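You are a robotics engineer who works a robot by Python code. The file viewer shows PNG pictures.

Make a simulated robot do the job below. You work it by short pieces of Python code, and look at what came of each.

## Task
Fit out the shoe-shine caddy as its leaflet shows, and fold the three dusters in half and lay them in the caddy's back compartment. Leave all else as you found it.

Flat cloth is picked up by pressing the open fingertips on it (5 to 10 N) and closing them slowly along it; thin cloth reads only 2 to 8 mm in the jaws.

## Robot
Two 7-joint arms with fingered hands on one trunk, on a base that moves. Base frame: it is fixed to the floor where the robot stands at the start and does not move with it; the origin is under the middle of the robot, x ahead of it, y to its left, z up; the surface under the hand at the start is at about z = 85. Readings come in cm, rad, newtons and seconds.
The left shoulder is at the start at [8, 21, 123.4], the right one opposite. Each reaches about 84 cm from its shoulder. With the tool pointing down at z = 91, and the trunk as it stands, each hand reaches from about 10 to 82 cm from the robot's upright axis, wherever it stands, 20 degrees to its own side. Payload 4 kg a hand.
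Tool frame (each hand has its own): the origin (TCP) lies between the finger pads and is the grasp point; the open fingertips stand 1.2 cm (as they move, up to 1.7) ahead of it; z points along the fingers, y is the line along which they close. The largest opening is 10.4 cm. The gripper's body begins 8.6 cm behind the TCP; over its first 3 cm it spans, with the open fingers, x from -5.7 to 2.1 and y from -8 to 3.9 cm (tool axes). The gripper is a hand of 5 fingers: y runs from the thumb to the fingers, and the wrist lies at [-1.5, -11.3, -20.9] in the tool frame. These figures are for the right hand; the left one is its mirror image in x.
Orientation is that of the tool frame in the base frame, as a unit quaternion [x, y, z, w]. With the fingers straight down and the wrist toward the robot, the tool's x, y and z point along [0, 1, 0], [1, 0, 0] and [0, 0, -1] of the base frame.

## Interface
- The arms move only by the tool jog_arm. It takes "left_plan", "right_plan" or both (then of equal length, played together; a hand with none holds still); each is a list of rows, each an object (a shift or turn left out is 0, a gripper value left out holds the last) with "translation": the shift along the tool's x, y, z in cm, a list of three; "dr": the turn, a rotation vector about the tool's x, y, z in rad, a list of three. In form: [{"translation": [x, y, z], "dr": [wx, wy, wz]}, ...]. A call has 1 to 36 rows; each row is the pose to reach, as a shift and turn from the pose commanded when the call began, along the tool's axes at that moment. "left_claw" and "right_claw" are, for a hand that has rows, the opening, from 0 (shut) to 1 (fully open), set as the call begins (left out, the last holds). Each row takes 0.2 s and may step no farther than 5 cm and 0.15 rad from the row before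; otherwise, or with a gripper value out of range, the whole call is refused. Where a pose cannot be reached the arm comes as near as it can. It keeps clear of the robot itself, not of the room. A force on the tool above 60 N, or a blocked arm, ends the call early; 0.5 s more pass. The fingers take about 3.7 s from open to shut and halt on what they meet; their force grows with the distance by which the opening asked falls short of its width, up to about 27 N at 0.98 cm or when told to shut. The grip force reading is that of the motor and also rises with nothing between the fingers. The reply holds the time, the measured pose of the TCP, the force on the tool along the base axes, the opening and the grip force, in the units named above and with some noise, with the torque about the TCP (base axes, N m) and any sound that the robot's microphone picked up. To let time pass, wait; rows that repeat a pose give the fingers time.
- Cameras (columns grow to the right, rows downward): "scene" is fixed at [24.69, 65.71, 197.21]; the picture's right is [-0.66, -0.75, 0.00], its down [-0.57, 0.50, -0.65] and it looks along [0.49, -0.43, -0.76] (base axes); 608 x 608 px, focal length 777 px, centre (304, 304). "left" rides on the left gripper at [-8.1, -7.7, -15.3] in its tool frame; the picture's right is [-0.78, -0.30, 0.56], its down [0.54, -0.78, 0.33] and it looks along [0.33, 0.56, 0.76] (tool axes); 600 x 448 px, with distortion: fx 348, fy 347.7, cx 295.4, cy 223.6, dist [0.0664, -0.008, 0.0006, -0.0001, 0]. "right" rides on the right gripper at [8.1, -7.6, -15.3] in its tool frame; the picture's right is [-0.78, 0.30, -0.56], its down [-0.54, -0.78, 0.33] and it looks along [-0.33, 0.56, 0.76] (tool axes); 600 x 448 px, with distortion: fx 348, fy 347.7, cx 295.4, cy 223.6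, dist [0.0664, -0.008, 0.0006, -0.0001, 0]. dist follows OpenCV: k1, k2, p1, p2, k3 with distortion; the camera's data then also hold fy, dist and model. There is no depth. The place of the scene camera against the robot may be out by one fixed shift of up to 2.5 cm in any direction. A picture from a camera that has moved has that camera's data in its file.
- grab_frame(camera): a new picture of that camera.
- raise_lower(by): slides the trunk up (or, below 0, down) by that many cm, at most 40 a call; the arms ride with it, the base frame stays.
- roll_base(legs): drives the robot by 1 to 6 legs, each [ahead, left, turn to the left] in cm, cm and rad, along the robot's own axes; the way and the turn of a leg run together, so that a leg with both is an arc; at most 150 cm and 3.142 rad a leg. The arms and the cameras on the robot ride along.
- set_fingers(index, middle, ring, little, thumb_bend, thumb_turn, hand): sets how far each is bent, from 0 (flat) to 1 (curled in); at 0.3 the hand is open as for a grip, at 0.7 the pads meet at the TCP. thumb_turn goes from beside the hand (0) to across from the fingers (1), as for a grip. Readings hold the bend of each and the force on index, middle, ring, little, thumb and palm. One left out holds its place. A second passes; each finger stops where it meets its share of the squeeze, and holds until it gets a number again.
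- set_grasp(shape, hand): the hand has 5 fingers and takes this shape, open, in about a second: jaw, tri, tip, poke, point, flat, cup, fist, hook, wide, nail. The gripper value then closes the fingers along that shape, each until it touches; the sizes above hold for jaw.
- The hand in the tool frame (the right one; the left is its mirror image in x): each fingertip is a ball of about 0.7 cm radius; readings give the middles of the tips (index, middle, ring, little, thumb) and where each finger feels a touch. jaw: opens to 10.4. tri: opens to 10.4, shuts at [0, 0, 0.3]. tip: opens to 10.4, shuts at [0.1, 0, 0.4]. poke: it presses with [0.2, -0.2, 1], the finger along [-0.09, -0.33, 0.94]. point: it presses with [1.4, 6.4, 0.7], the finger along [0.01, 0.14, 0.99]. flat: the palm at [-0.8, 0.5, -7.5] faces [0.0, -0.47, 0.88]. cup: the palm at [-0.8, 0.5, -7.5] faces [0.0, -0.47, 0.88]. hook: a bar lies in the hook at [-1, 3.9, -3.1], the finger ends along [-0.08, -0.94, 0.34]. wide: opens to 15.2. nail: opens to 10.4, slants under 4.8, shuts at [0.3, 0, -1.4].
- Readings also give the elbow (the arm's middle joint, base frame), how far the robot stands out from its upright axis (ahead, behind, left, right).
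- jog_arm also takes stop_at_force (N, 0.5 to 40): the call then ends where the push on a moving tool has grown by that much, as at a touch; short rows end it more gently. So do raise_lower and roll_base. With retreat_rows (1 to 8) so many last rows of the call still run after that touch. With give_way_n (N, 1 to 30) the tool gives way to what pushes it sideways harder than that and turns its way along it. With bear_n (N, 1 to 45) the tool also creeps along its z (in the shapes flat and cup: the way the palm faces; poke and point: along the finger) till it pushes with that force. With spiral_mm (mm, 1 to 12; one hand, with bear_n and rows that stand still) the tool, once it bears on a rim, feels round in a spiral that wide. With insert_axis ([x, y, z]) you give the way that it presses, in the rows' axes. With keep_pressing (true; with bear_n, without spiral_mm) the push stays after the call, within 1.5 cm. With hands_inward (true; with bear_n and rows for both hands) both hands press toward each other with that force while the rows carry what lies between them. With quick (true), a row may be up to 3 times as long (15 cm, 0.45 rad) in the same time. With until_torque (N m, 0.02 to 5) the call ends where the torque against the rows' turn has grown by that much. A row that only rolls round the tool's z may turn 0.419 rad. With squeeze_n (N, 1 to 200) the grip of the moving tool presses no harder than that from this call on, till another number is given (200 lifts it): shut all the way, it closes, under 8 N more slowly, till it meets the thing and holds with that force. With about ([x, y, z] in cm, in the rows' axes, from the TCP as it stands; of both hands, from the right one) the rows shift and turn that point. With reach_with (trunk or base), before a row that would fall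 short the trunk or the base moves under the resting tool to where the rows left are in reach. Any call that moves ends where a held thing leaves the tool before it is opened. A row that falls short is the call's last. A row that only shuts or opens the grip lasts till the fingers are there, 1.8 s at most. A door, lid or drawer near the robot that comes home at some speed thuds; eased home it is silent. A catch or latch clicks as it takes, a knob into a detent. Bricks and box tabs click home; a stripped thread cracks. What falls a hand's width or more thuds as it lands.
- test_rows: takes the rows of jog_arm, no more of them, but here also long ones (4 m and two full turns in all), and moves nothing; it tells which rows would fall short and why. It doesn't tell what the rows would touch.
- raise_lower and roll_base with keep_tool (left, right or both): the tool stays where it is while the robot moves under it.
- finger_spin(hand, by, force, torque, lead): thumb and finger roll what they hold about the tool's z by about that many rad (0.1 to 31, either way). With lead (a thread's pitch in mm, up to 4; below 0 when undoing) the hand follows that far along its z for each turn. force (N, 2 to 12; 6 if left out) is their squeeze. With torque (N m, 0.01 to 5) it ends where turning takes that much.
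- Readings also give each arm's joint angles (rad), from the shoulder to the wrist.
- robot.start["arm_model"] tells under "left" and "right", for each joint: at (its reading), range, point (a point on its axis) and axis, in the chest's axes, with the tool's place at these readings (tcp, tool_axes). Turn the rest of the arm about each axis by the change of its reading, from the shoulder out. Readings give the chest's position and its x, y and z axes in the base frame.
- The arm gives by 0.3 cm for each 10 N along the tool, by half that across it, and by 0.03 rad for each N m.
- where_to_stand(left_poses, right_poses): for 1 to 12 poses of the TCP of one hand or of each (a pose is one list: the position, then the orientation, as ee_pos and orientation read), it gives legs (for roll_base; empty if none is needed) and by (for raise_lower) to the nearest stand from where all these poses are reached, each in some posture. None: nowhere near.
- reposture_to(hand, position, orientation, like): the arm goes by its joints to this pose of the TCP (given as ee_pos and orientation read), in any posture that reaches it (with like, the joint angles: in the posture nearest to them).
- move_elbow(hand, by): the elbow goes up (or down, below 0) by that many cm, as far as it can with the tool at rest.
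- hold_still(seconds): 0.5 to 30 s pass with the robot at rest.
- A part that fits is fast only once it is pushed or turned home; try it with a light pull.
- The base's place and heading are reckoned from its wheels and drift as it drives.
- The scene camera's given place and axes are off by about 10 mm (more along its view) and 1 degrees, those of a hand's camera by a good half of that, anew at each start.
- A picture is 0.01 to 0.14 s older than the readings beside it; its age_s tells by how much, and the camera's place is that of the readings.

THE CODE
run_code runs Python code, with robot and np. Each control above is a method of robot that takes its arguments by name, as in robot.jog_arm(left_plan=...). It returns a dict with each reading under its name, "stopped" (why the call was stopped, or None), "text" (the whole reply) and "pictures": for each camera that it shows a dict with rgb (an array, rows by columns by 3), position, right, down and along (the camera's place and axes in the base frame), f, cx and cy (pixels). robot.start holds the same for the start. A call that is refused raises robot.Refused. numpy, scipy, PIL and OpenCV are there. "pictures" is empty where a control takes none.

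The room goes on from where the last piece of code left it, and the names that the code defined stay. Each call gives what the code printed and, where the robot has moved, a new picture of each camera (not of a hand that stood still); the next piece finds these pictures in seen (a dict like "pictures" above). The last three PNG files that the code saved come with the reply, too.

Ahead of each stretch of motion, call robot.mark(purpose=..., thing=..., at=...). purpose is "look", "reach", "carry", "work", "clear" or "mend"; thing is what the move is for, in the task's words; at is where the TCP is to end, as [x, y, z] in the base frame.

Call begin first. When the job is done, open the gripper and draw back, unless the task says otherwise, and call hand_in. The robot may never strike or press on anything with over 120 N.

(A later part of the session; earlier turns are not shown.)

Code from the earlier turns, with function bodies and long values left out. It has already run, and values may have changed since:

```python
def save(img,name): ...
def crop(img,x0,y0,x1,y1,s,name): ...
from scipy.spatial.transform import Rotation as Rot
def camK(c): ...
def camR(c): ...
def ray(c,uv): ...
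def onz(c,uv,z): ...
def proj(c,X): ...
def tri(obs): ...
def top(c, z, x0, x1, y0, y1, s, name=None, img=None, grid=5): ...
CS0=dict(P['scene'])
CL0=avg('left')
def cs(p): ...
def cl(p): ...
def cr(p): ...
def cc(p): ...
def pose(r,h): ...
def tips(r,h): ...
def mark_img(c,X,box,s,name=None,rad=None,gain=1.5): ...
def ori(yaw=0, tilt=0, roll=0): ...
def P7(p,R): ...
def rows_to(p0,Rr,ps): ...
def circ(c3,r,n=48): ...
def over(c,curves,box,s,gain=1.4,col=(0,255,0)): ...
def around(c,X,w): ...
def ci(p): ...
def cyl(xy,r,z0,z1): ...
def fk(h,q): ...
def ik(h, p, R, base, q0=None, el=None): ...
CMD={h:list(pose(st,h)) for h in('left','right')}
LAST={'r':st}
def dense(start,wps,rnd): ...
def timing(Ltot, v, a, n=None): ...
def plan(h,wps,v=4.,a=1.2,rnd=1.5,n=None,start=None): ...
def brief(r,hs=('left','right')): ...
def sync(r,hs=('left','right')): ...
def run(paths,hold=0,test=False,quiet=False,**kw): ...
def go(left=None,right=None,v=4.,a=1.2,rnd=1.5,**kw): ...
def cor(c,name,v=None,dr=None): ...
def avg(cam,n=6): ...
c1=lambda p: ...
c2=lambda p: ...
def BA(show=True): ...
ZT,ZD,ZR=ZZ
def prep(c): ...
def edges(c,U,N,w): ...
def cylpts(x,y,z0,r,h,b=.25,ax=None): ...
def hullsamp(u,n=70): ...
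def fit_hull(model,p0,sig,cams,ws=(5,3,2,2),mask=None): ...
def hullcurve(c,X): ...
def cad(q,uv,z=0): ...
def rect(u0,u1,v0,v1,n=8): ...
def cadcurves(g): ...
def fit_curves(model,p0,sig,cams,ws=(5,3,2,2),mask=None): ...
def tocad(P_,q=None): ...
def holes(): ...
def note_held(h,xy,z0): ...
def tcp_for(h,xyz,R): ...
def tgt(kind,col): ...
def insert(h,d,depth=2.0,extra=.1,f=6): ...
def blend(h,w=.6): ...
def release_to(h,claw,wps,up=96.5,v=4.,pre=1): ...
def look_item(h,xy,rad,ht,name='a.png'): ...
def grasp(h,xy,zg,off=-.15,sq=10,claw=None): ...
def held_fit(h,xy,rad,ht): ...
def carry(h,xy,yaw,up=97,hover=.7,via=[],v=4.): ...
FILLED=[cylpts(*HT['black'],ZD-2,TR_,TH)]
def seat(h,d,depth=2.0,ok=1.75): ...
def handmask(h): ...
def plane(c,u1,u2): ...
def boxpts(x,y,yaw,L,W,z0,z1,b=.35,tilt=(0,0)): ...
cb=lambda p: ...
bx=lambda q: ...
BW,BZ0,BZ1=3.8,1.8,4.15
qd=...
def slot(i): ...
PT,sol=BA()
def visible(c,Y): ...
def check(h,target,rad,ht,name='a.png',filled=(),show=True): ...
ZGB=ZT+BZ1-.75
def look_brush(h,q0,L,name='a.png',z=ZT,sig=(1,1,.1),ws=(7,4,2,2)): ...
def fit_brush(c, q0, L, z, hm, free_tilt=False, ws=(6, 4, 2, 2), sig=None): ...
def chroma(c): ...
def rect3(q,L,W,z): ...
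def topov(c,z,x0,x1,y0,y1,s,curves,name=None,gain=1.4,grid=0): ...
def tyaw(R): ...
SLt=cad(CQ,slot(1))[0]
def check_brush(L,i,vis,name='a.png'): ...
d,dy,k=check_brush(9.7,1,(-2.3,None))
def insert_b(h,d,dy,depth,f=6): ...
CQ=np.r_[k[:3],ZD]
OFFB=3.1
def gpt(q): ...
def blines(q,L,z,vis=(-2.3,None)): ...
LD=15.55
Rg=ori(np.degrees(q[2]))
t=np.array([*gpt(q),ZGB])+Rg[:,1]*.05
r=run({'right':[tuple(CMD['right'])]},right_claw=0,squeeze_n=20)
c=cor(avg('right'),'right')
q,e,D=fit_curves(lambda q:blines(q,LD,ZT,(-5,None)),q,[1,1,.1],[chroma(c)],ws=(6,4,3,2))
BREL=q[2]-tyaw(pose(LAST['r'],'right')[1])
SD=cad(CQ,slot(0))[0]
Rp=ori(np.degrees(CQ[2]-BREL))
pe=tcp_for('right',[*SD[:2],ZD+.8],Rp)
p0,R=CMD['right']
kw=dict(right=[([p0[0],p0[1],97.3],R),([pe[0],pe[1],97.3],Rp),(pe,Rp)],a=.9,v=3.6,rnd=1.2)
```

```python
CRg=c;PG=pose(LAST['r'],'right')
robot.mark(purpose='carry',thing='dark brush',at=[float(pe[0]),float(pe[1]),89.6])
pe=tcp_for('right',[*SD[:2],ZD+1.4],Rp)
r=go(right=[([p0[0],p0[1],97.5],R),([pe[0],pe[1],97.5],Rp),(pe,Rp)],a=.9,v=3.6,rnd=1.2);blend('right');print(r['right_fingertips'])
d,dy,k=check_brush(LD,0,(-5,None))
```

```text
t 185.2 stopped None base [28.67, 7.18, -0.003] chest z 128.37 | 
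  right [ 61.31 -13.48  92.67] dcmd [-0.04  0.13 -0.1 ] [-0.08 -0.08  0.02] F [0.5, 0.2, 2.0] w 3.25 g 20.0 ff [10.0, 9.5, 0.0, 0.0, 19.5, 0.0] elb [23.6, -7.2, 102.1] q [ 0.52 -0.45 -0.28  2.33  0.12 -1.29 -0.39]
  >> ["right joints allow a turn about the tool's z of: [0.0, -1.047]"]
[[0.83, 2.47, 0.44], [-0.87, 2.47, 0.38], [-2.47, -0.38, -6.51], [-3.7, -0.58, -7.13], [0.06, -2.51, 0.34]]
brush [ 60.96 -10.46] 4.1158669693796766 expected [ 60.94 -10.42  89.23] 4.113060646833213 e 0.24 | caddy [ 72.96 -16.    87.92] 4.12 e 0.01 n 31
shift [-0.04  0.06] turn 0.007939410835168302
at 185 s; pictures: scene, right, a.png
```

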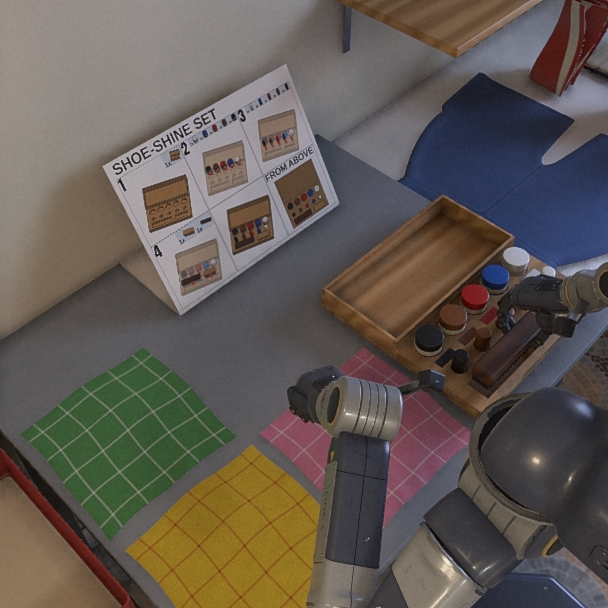

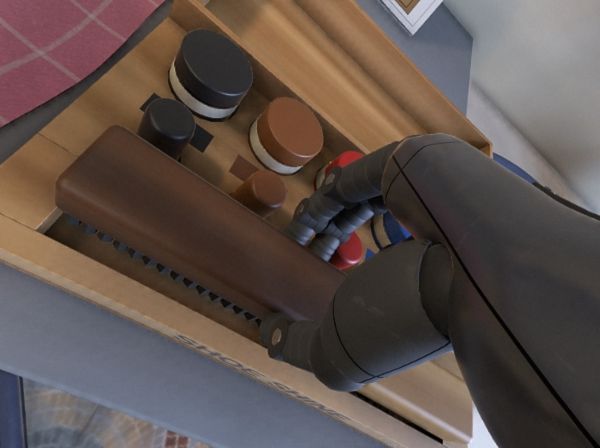

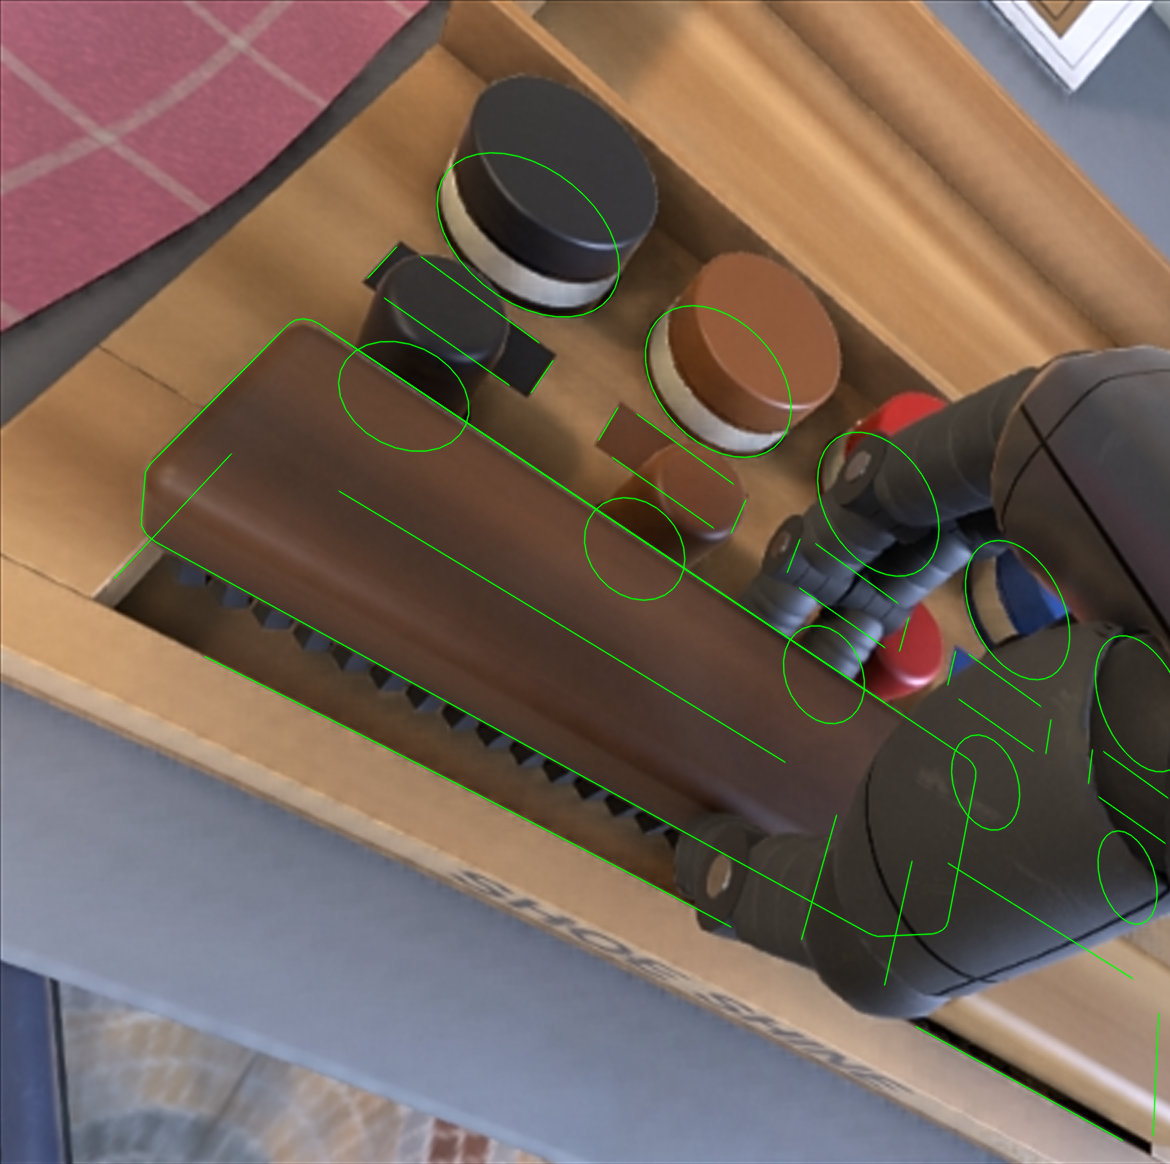

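```python
dep=insert_b('right',[-.04,.13],0,1.65)
```

```text
t 187.9 stopped None base [28.67, 7.18, -0.003] chest z 128.38 | 
  right [ 61.28 -13.3   89.58] dcmd [-0.01  0.1  -0.08] [ 0.05 -0.11  0.01] F [-0.4, -0.6, 1.7] w 3.25 g 20.2 ff [9.8, 9.3, 0.1, 0.1, 19.6, 0.0] elb [22.1, -7.0, 102.9] q [ 0.48 -0.5  -0.24  2.24  0.13 -1.16 -0.41]
  >> ["right joints allow a turn about the tool's z of: [0.0, -1.222]"]
depth 1.79 [[0.83, 2.47, 0.44], [-0.87, 2.47, 0.38], [-2.47, -0.38, -6.51], [-3.7, -0.58, -7.13], [-0.1, -2.53, 0.33]]
at 188 s; pictures: scene, right
```

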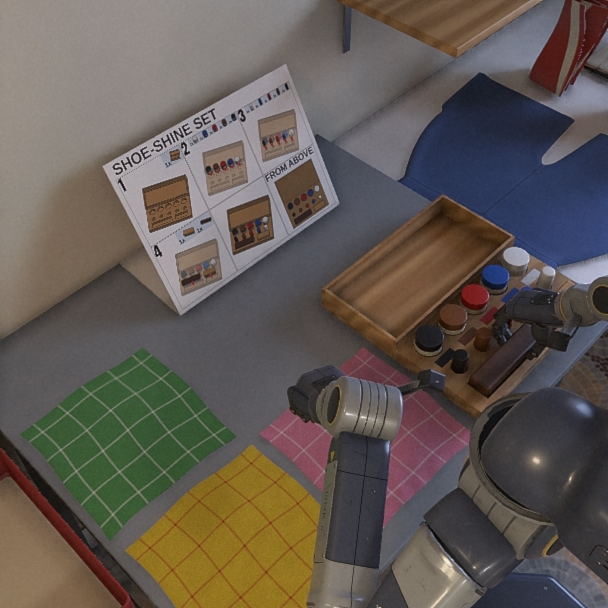

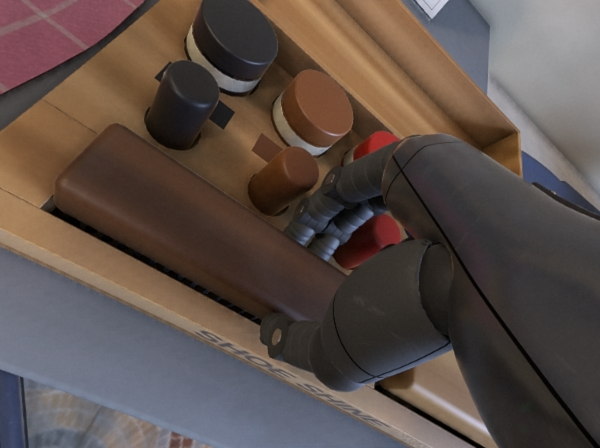

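```python
CS=cor(CS0,'scene');CQ=np.array([73.0,-16.05,np.radians(4.1),ZD])
ZC=ZT+.2
DUS={'pink':onz(CS,[cs(p) for p in[(1048,620),(1337,327),(1019,76),(727,320)]],ZC),'green':onz(CS,[cs(p) for p in[(310,619),(662,326),(402,77),(58,321)]],ZC)}
y=onz(CS,[cs(p) for p in[(1027,654),(706,348),(351,647)]],ZC);DUS['yellow']=np.vstack([y[0]+y[2]-y[1],y])
for k_,v in DUS.items(): print(k_,v[:,:2].tolist(),np.linalg.norm(np.roll(v,1,0)-v,axis=1))
print('compartment',tocad(PT['bFL']),tocad(PT['bBL']),tocad(PT['bBR']))
print('floor',[(z,tocad(onz(CS,cc((528,288)),z)).round(2)) for z in (85.5,85.8,86.1,86.5)])
for z in (20,30): print('base',onz(CS,[(365,580),(425,517),(510,520),(540,552)],z)[:,:2]-[43.8,2.7])
print('legs',onz(cor(CL0,'left'),[(388,356),(345,322)],0))
def pinch_pts(name,inset=2.2):
    NL,NR,FR,FL=DUS[name];L=(NL+FL)/2;R=(NR+FR)/2;e=(L-R)/np.linalg.norm(L-R)
    return L-e*inset,R+e*inset,np.degrees(np.arctan2(-e[0],e[1]))
ROLL=6
def pair(c,yaw,half,z,tilt=0):
    e=np.array([-np.sin(np.radians(yaw)),np.cos(np.radians(yaw)),0]);c=np.array([c[0],c[1],z])
    return (c+e*half,ori(yaw,tilt,-ROLL)),(c-e*half,ori(yaw,tilt,ROLL))
def both(seq): 
    W=[pair(*s) for s in seq];return dict(left=[w[0] for w in W],right=[w[1] for w in W])
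for nm in('pink','yellow'):
    L,R,yw=pinch_pts(nm);c=(L+R)/2;hf=np.linalg.norm(L-R)/2;print(nm,L,R,yw,hf)
    a=cad(CQ,[7,0])[0];b=cad(CQ,[16.5,0])[0]
    W=both([(c,yw,hf,98),(c,yw,hf,86.3),(c,yw,hf,98),(c,yw,hf,105),(a,4.1,hf,105),(a,4.1,hf,97),(b,4.1,hf,88.3)])
    W['right']=[(CMD['right'][0]+[0,0,9],CMD['right'][1])]+W['right'];W['left']=[tuple(CMD['left'])]+W['left']
    run(W,test=True)
```

```text
pink [[54.29315551835132, 27.49950528454452], [55.604785405266185, 2.840991432499216], [80.6253275954908, 3.7650148154297085], [79.36912415890157, 28.542141247478455]] [25.1  24.69 25.04 24.81]
green [[80.16068087522021, 56.24465336011475], [81.56912358777983, 31.575448005673394], [106.58174263993538, 32.601498224064336], [105.23517673657025, 57.36190335939687]] [25.1  24.71 25.03 24.8 ]
yellow [[52.40357052282344, 54.47751778992312], [53.72338934052694, 29.599345205419255], [78.75948799009917, 30.599841587023327], [77.43966917239568, 55.47801417152719]] [25.06 24.91 25.06 24.91]
compartment [ 3.73 17.34] [20.97 17.31] [ 20.71 -17.43]
floor [(85.5, array([ 20.34, -17.21])), (85.8, array([ 20.17, -16.93])), (86.1, array([ 20.  , -16.65])), (86.5, array([ 19.78, -16.28]))]
base [[ 22.61  10.28]
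 [ 23.85 -10.97]
 [  9.87 -25.4 ]
 [  0.3  -24.36]]
base [[ 20.28  13.27]
 [ 21.45  -6.77]
 [  8.26 -20.38]
 [ -0.76 -19.39]]
legs [[55.14 51.09  0.  ]
 [70.93 60.19  0.  ]]
pink [66.95 25.82 85.37] [68.    5.5  85.37] 2.9734399328069916 10.17557144709801
8 rows: every row is in reach
left fingertips at the last pose, as now bent (base frame): [[91.3, -5.4, 87.9], [91.2, -3.6, 87.8], [87.9, -1.7, 93.5], [87.7, -0.4, 94.0], [86.3, -4.9, 88.0]]
right fingertips at the last pose, as now bent (base frame): [[92.5, -24.1, 88.0], [92.6, -25.7, 87.8], [89.9, -28.3, 94.4], [89.8, -29.5, 94.9], [87.6, -25.2, 87.9]]
yellow [65.04 52.78 85.37] [66.12 32.3  85.37] 3.036767456818327 10.25657851153281
8 rows: every row is in reach
left fingertips at the last pose, as now bent (base frame): [[91.2, -5.4, 87.9], [91.2, -3.6, 87.8], [87.9, -1.6, 93.5], [87.7, -0.3, 94.0], [86.3, -4.8, 88.0]]
right fingertips at the last pose, as now bent (base frame): [[92.5, -24.1, 88.0], [92.6, -25.8, 87.8], [89.9, -28.3, 94.4], [89.8, -29.6, 94.9], [87.6, -25.3, 87.9]]
at 188 s; pictures: scene
```

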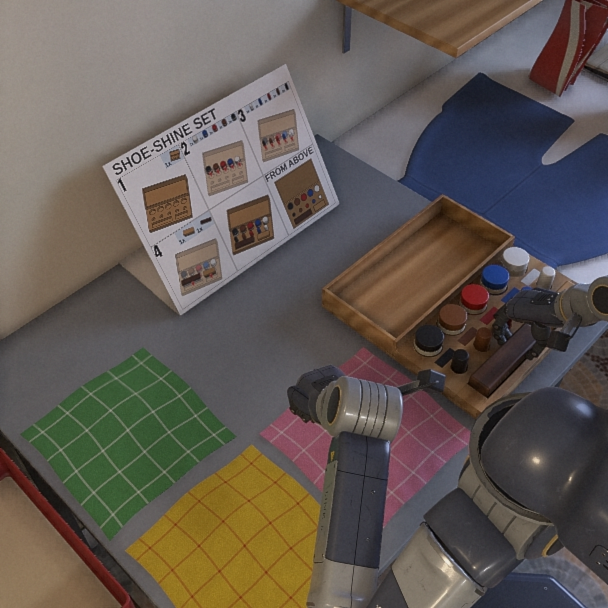

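```python
L,R_,yw=pinch_pts('pink',2.4);cc_=(L+R_)/2;hf=np.linalg.norm(L-R_)/2
robot.mark(purpose='reach',thing='pink duster',at=[float(R_[0]),float(R_[1]),86.3])
sync(LAST['r'],['left']);blend('right')
p0,R=CMD['right'];hi=pair(cc_,yw,hf,97);lo=pair(cc_,yw,hf,89.5)
pr_=[(p0,R)]+plan('right',[([p0[0],p0[1],97],R),hi[1],lo[1]],v=3.6,a=1,rnd=1.3)
pl_=[tuple(CMD['left'])]+plan('left',[hi[0],lo[0]],v=3.6,a=1,n=len(pr_)-1)
t_=run({'left':pl_,'right':pr_},test=True);assert 'every row' in t_['text']
r=run({'left':pl_,'right':pr_},left_claw=.47,right_claw=.47);blend('left');blend('right')
print(tips(r,'left'),tips(r,'right'))
def cloth_view(name,box,s=30,z=None,fn='a.png'):
    z=z or ZC;r=LAST['r'];cur=[np.vstack([DUS[name],DUS[name][:1]])]+[circ([*t[:2],0],.7) for h in('left','right') for t in tips(r,h)[[0,1,4]]]
    ims=[topov(cor(avg(h,3),h),z,*box,s,cur,gain=1.1,grid=5) for h in('left','right')]
    save(np.hstack(ims),fn)
cloth_view('pink',(52,84,0,32),26)
```

```text
15 rows: every row is in reach
left fingertips at the last pose, as now bent (base frame): [[69.4, 24.8, 89.2], [69.4, 26.6, 89.0], [66.1, 28.6, 94.7], [65.9, 29.9, 95.3], [64.4, 25.5, 89.2]]
right fingertips at the last pose, as now bent (base frame): [[70.4, 6.6, 89.2], [70.5, 4.9, 89.0], [67.8, 2.5, 95.7], [67.7, 1.2, 96.2], [65.6, 5.6, 89.2]]
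t 192.2 stopped None base [28.67, 7.18, -0.003] chest z 128.38 | 
  left [66.95 25.65 89.5 ] dcmd [-0.01  0.03  0.  ] [ 0.24 -0.08 -0.05] F [-0.3, -0.5, 0.8] w 4.65 g 0.2 ff [0.0, 0.0, 0.1, 0.0, 0.0, 0.1] elb [34.0, 49.7, 107.8] q [ 1.63  0.78 -2.18  2.12  0.17 -1.09  0.93]
  right [68.07  5.71 89.53] dcmd [0.08 0.01 0.03] [-0.    0.18 -0.21] F [-0.1, -1.1, 0.8] w 4.84 g 0.1 ff [0.0, 0.1, 0.0, 0.1, 0.0, 0.1] elb [34.8, -15.2, 98.4] q [ 0.15 -0.01 -0.8   1.91 -0.29 -1.32  0.62]
  >> ["left joints allow a turn about the tool's z of: [1.047, -1.745]", "right joints allow a turn about the tool's z of: [1.047, -4.189]"]
[[70.23 24.86 89.13]
 [70.16 26.64 88.98]
 [66.15 28.65 94.69]
 [65.89 29.87 95.42]
 [63.74 25.42 89.2 ]] [[71.11  6.72 89.13]
 [71.28  5.06 89.05]
 [67.54  2.62 94.93]
 [67.43  1.47 95.32]
 [64.87  5.67 89.29]]
at 192 s; pictures: scene, right, left, a.png
```

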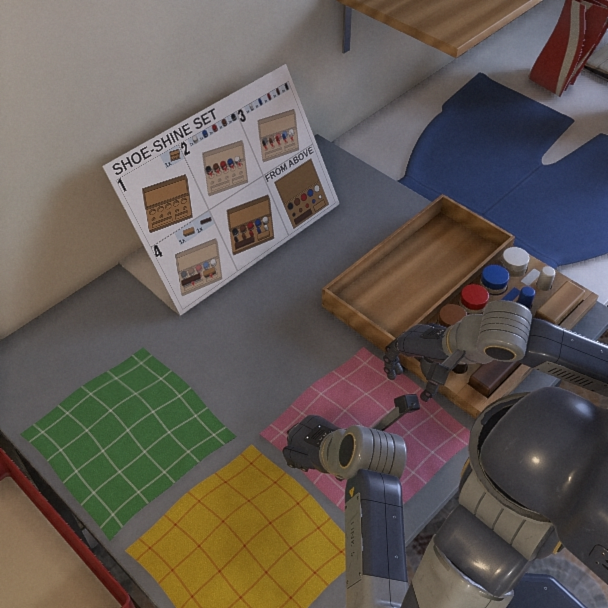

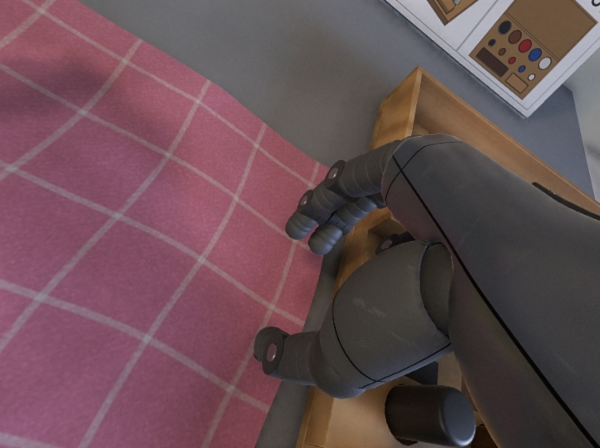

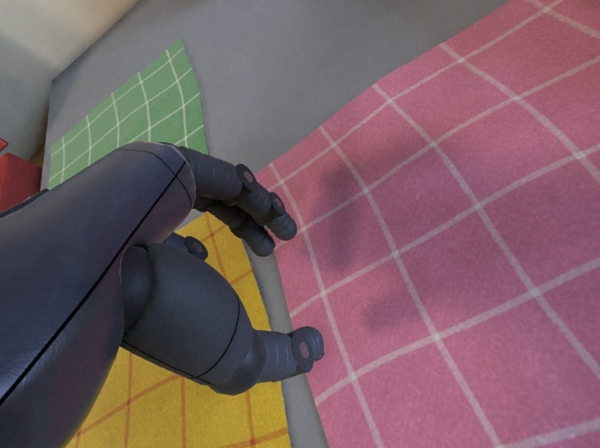

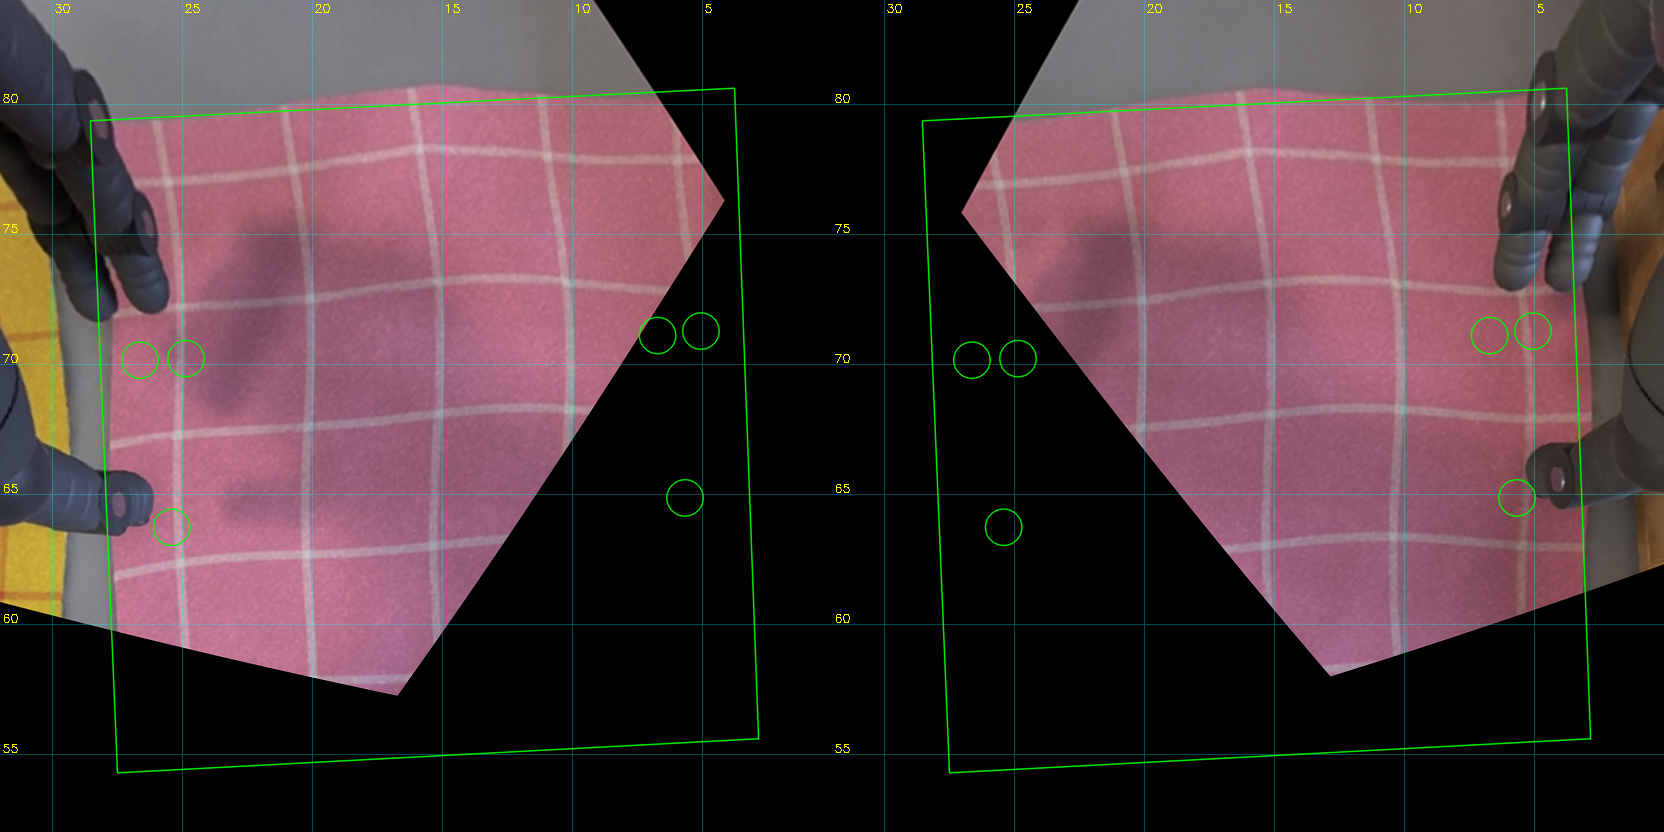

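```python
tl_=np.array([67.2,25.3,86.75]);tr2=np.array([67.92,5.5,86.75])
r=go(left=[(tl_,lo[0][1])],right=[(tr2,lo[1][1])],v=1.4,a=.7);blend('left');blend('right')
r=run({h:[tuple(CMD[h])]*4 for h in('left','right')},bear_n=7)
print(tips(r,'left'),tips(r,'right'))
```

```text
t 193.4 stopped None base [28.67, 7.18, -0.003] chest z 128.32 | 
  left [67.14 25.31 86.74] dcmd [-0.06  0.01 -0.01] [-0.01  0.16  0.02] F [1.2, 0.4, 1.6] w 4.65 g 0.0 ff [0.1, 0.1, 0.0, 0.1, 0.0, 0.0] elb [35.1, 50.4, 108.4] q [ 1.58  0.8  -2.24  2.04  0.13 -1.01  1.03]
  right [68.01  5.46 86.72] dcmd [ 0.09 -0.04 -0.03] [-0.08  0.1  -0.21] F [-1.2, -0.2, 1.3] w 4.84 g 0.1 ff [0.0, 0.1, 0.0, 0.1, 0.1, 0.0] elb [32.9, -14.9, 98.5] q [ 0.16 -0.07 -0.78  1.85 -0.31 -1.21  0.6 ]
  >> ["left joints allow a turn about the tool's z of: [1.047, -1.745]", "right joints allow a turn about the tool's z of: [1.047, -4.014]"]
t 194.7 stopped None base [28.67, 7.18, -0.003] chest z 128.31 | 
  left [67.21 25.26 86.31] dcmd [ 0.05 -0.05 -0.43] [-0.    0.06  0.01] F [0.6, 0.2, 3.6] w 4.65 g 0.0 ff [0.0, 0.2, 0.0, 0.1, 0.1, 0.1] elb [35.1, 50.2, 108.2] q [ 1.58  0.8  -2.24  2.02  0.12 -1.    1.03]
  right [67.98  5.56 86.31] dcmd [ 0.01  0.08 -0.42] [ 0.22 -0.36 -0.11] F [-0.1, -0.5, 3.4] w 4.87 g 0.0 ff [0.1, 0.0, 0.0, 0.0, 0.0, 0.1] elb [32.6, -14.8, 98.5] q [ 0.16 -0.08 -0.78  1.84 -0.32 -1.18  0.6 ]
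  >> ["left joints allow a turn about the tool's z of: [1.047, -1.745]", "right joints allow a turn about the tool's z of: [1.222, -4.014]"]
[[70.48 24.48 85.93]
 [70.3  26.23 85.85]
 [66.43 28.28 91.49]
 [66.17 29.5  92.22]
 [64.   25.02 86.02]] [[71.03  6.57 85.94]
 [71.16  4.85 85.81]
 [67.4   2.45 91.7 ]
 [67.29  1.3  92.09]
 [64.78  5.52 86.04]]
at 195 s; pictures: scene, right, left
```

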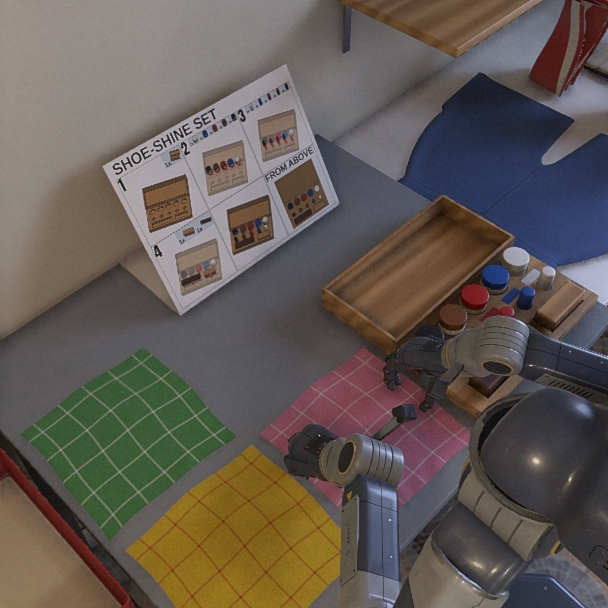

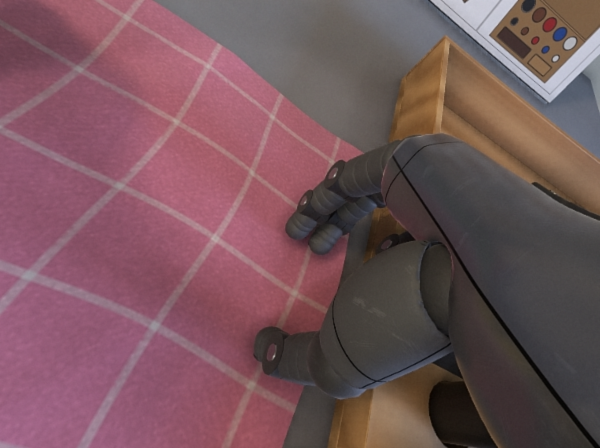

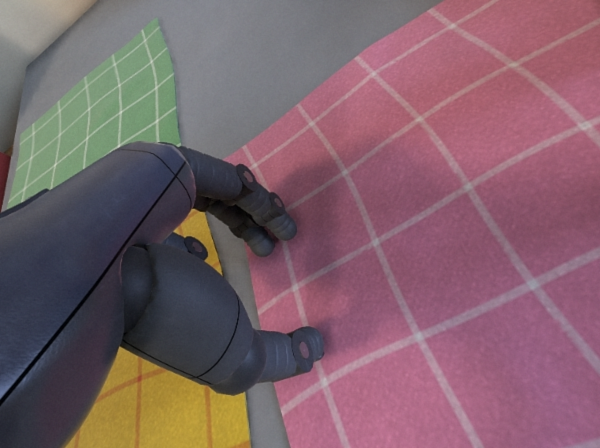

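```python
r=run({h:[tuple(CMD[h])]*6 for h in('left','right')},bear_n=8)
print(tips(r,'left')[[0,1,4]],tips(r,'right')[[0,1,4]])
print(r['text'])
```

```text
t 196.3 stopped None base [28.67, 7.18, -0.003] chest z 128.3 | 
  left [67.27 25.24 86.2 ] dcmd [ 0.06 -0.02 -0.11] [ 0.02 -0.49 -0.06] F [0.6, 0.9, 7.4] w 4.9 g 0.1 ff [0.0, 2.2, 0.1, 0.0, 0.1, 0.0] elb [35.1, 50.2, 108.1] q [ 1.58  0.79 -2.25  2.02  0.1  -0.99  1.03]
  right [68.02  5.58 86.3 ] dcmd [ 0.04  0.02 -0.01] [-0.15 -0.49 -0.03] F [-0.8, -1.4, 8.5] w 4.82 g 0.0 ff [0.0, 0.4, 0.0, 0.1, 0.0, 0.0] elb [32.6, -14.8, 98.5] q [ 0.16 -0.08 -0.78  1.84 -0.33 -1.17  0.61]
  >> ["left joints allow a turn about the tool's z of: [1.047, -1.745]", "right joints allow a turn about the tool's z of: [1.222, -4.014]"]
[[70.55 24.45 85.85]
 [70.36 26.3  85.81]
 [63.91 25.02 85.87]] [[71.07  6.59 85.95]
 [71.2   4.87 85.83]
 [64.82  5.54 86.01]]
time: 196.3
left_ee_pos: [67.27, 25.24, 86.2]
left_orientation: [0.688, 0.724, -0.034, 0.04]
left_wrist_force: [0.6, 0.9, 7.4]
left_mean force: [0.85, 1.0, 6.09]
left_torque: [0.09, 0.0, -0.02]
left_width: 4.9
left_grasp_force: 0.1
left_shape: tri
left_bend: [0.51, 0.52, 0.95, 0.96, 0.51, 1.0]
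left_finger forces: [0.0, 2.2, 0.1, 0.0, 0.1, 0.0]
left_fingertips: [[-0.91, 3.23, 0.47], [0.94, 3.14, 0.31], [2.5, -0.64, -5.47], [3.65, -0.83, -6.32], [-0.02, -3.37, 0.31]]
left_touch: [-, [1.25, 3.06, 1.07], -, -, -]
left_joint angles: [1.581, 0.792, -2.246, 2.016, 0.105, -0.993, 1.035]
left_elbow: [35.1, 50.2, 108.1]
right_ee_pos: [68.02, 5.58, 86.3]
right_orientation: [0.689, 0.723, 0.041, -0.033]
right_wrist_force: [-0.8, -1.4, 8.5]
right_mean force: [-0.57, -1.13, 7.79]
right_torque: [-0.02, -0.19, 0.08]
right_width: 4.82
right_grasp_force: 0.0
right_shape: tri
right_bend: [0.51, 0.52, 0.95, 0.96, 0.52, 1.0]
right_finger forces: [0.0, 0.4, 0.0, 0.1, 0.0, 0.0]
right_fingertips: [[0.82, 3.09, 0.48], [-0.91, 3.14, 0.42], [-2.48, -0.7, -5.69], [-3.58, -0.86, -6.2], [0.09, -3.2, 0.26]]
right_touch: [-, [-1.32, 3.02, 1.21], -, -, -]
right_joint angles: [0.161, -0.077, -0.775, 1.84, -0.326, -1.173, 0.609]
right_elbow: [32.6, -14.8, 98.5]
left joints allow a turn about the tool's z of: [1.047, -1.745]
right joints allow a turn about the tool's z of: [1.222, -4.014]
trunk travel left (down, up): [-65.9, 18.1]
robot x, y, heading: [28.67, 7.18, -0.003]
stands out: [46.0, 27.0, 51.0, 28.0]
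chest position: [28.65, 7.06, 128.3]
chest axes: [[1.0, -0.0058, -0.0002], [0.0058, 1.0, -0.0006], [0.0002, 0.0006, 1.0]]
at 196 s; pictures: scene
```

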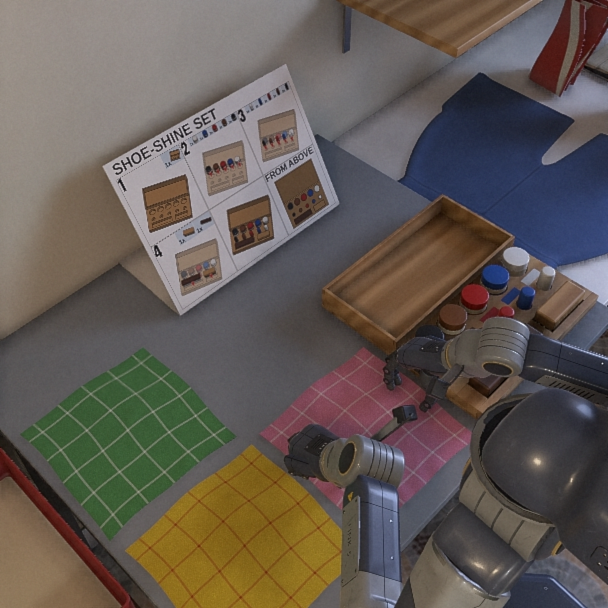

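```python
robot.mark(purpose='work',thing='pink duster: pinch the midline and lift to fold',at=[68.0,5.6,100.0])
def tilted(R,deg): 
    return Rot.from_euler('y',-deg,degrees=True).as_matrix()@R
r=run({'left':[(CMD['left'][0],tilted(CMD['left'][1],.3))]*10,'right':[(CMD['right'][0],tilted(CMD['right'][1],1.2))]*10},bear_n=8,left_claw=0,right_claw=0,squeeze_n=20)
print(tips(r,'left')[[0,1,4]],tips(r,'right')[[0,1,4]])
a=over(cor(avg('left',3),'left'),[],(150,120,450,420),2.5,1.3);b=over(cor(avg('right',3),'right'),[],(150,120,450,420),2.5,1.3);save(np.hstack([a,b]),'a.png')
```

```text
t 199.0 stopped stopped in row 10 (left hand): the held thing left the tool; the commanded pose is now the measured one base [28.67, 7.18, -0.003] chest z 128.3 | 
  left [67.34 25.24 86.  ] dcmd [ 0.07  0.   -0.2 ] [ 0.09  0.05 -0.15] F [0.3, -1.4, -0.1] w 0.84 g 19.7 ff [0.1, 0.0, 0.1, 0.0, 0.0, 0.0] elb [34.9, 50.1, 108.1] q [ 1.59  0.79 -2.26  2.01  0.09 -0.98  1.04]
  right [67.95  5.58 86.13] dcmd [-0.07  0.   -0.17] [-0.07  0.63 -0.03] F [-1.5, -1.6, 2.2] w 0.53 g 19.8 ff [0.1, 0.0, 0.1, 0.1, 0.0, 0.0] elb [32.0, -14.7, 98.6] q [ 0.16 -0.1  -0.77  1.84 -0.35 -1.15  0.61]
  >> ["left joints allow a turn about the tool's z of: [1.047, -1.745]", "right joints allow a turn about the tool's z of: [1.222, -4.189]", 'stopped in row 10 (left hand): the held thing left the tool; the commanded pose is now the measured one']
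[[67.13 24.56 85.83]
 [68.28 26.19 86.05]
 [66.78 25.31 86.08]] [[67.42  6.42 85.99]
 [69.15  4.74 85.96]
 [67.84  5.34 86.31]]
at 199 s; pictures: scene, right, left, a.png
```

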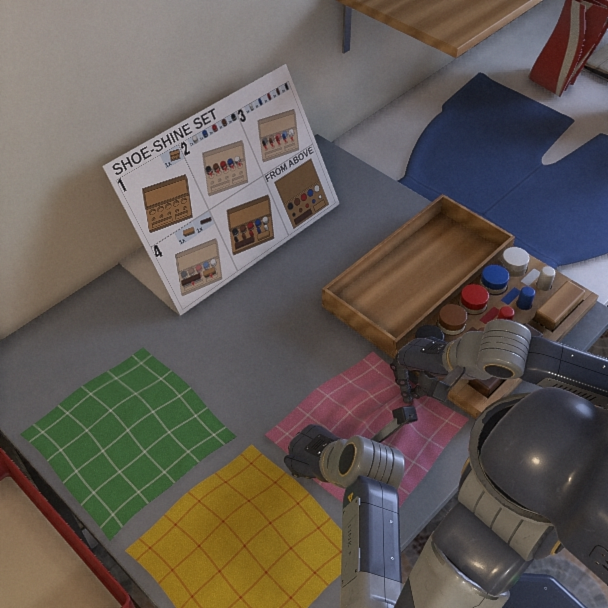

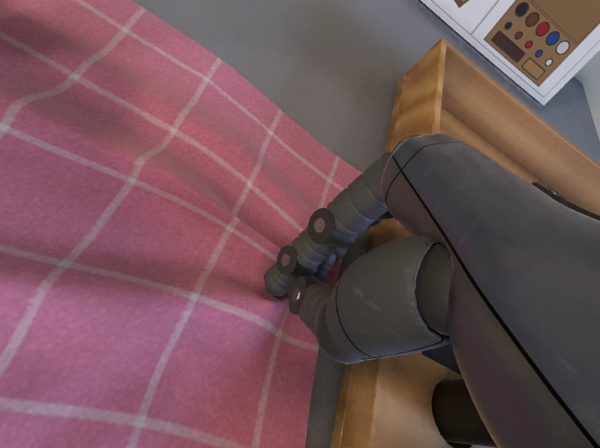

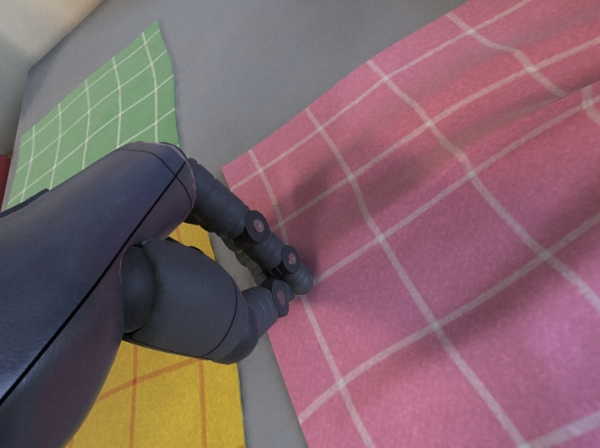

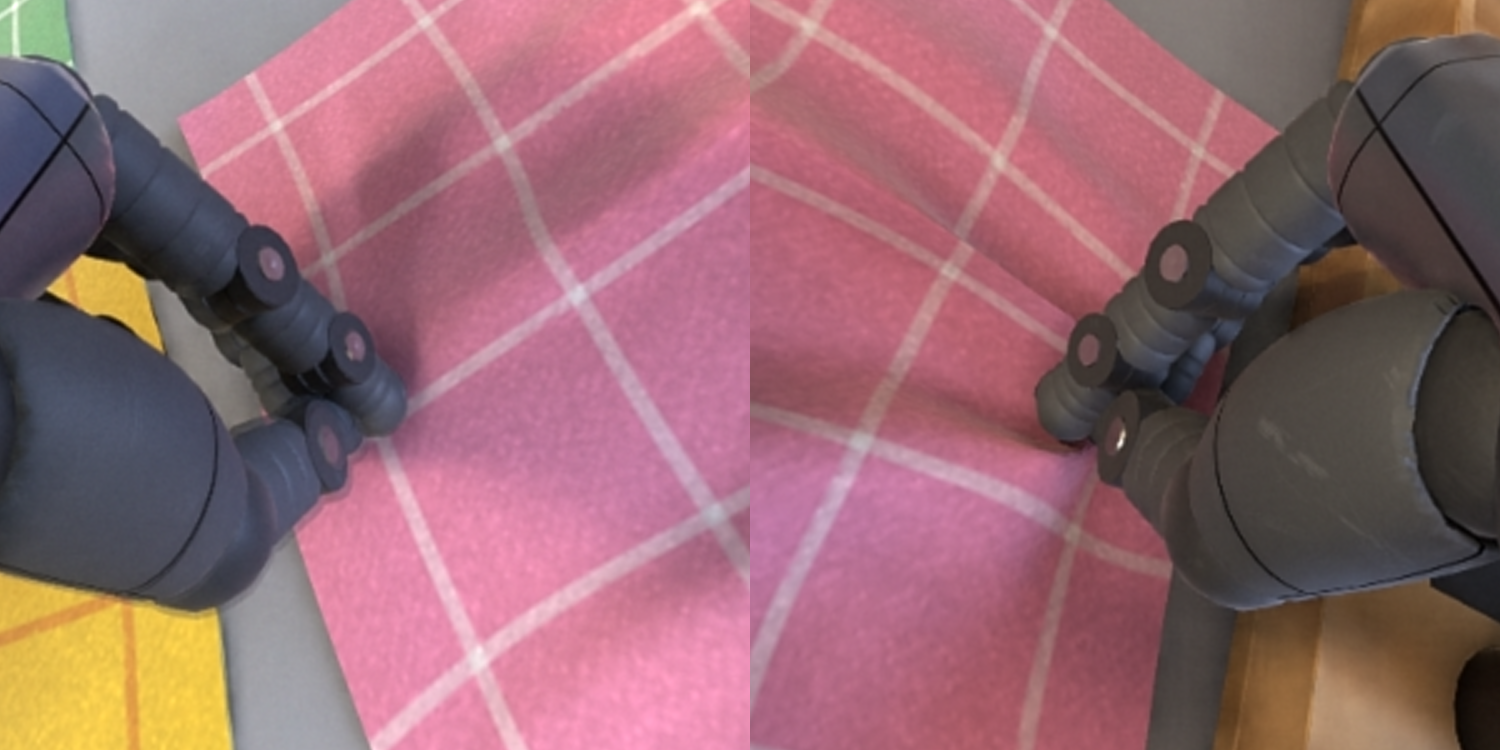

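```python
print(r['text'])
s=cor(avg('scene'),'scene')
save(over(s,[],(250,330,490,540),5,1.6),'b.png')
a=over(cor(avg('left',4),'left'),[],(230,220,370,360),5.5,1.6);b=over(cor(avg('right',4),'right'),[],(230,220,370,360),5.5,1.6);save(np.hstack([a,b]),'a.png')
cloth_view('pink',(52,84,0,32),26,fn='c.png')
```

```text
time: 199.0
left_ee_pos: [67.34, 25.24, 86.0]
left_orientation: [0.689, 0.723, -0.032, 0.041]
left_wrist_force: [0.3, -1.4, -0.1]
left_mean force: [0.8, 0.38, 7.08]
left_torque: [0.04, -0.16, -0.09]
left_width: 0.84
left_grasp_force: 19.7
left_shape: tri
left_bend: [0.72, 0.71, 1.0, 1.0, 0.65, 1.0]
left_finger forces: [0.1, 0.0, 0.1, 0.0, 0.0, 0.0]
left_fingertips: [[-0.65, -0.24, 0.24], [0.89, 0.99, -0.13], [2.49, -0.74, -6.27], [3.6, -0.8, -6.84], [0.09, -0.55, -0.1]]
left_joint angles: [1.588, 0.791, -2.257, 2.014, 0.093, -0.983, 1.04]
left_elbow: [34.9, 50.1, 108.1]
right_ee_pos: [67.95, 5.58, 86.13]
right_orientation: [0.689, 0.723, 0.044, -0.029]
right_wrist_force: [-1.5, -1.6, 2.2]
right_mean force: [-1.74, -1.25, 7.33]
right_torque: [0.17, 0.05, 0.09]
right_width: 0.53
right_grasp_force: 19.8
right_shape: tri
right_bend: [0.72, 0.69, 1.0, 1.0, 0.68, 1.0]
right_finger forces: [0.1, 0.0, 0.1, 0.1, 0.0, 0.0]
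right_fingertips: [[0.85, -0.49, 0.22], [-0.91, 1.16, 0.1], [-2.38, -0.67, -6.3], [-3.59, -0.74, -6.8], [-0.21, -0.12, -0.21]]
right_joint angles: [0.161, -0.098, -0.77, 1.843, -0.346, -1.148, 0.606]
right_elbow: [32.0, -14.7, 98.6]
left joints allow a turn about the tool's z of: [1.047, -1.745]
right joints allow a turn about the tool's z of: [1.222, -4.189]
trunk travel left (down, up): [-65.8, 18.2]
robot x, y, heading: [28.67, 7.18, -0.003]
stands out: [45.0, 27.0, 51.0, 28.0]
chest position: [28.76, 7.11, 128.3]
chest axes: [[1.0, -0.0057, -0.0011], [0.0057, 1.0, -0.001], [0.0011, 0.001, 1.0]]
stopped in row 10 (left hand): the held thing left the tool; the commanded pose is now the measured one
at 199 s; pictures: b.png, a.png, c.png
```

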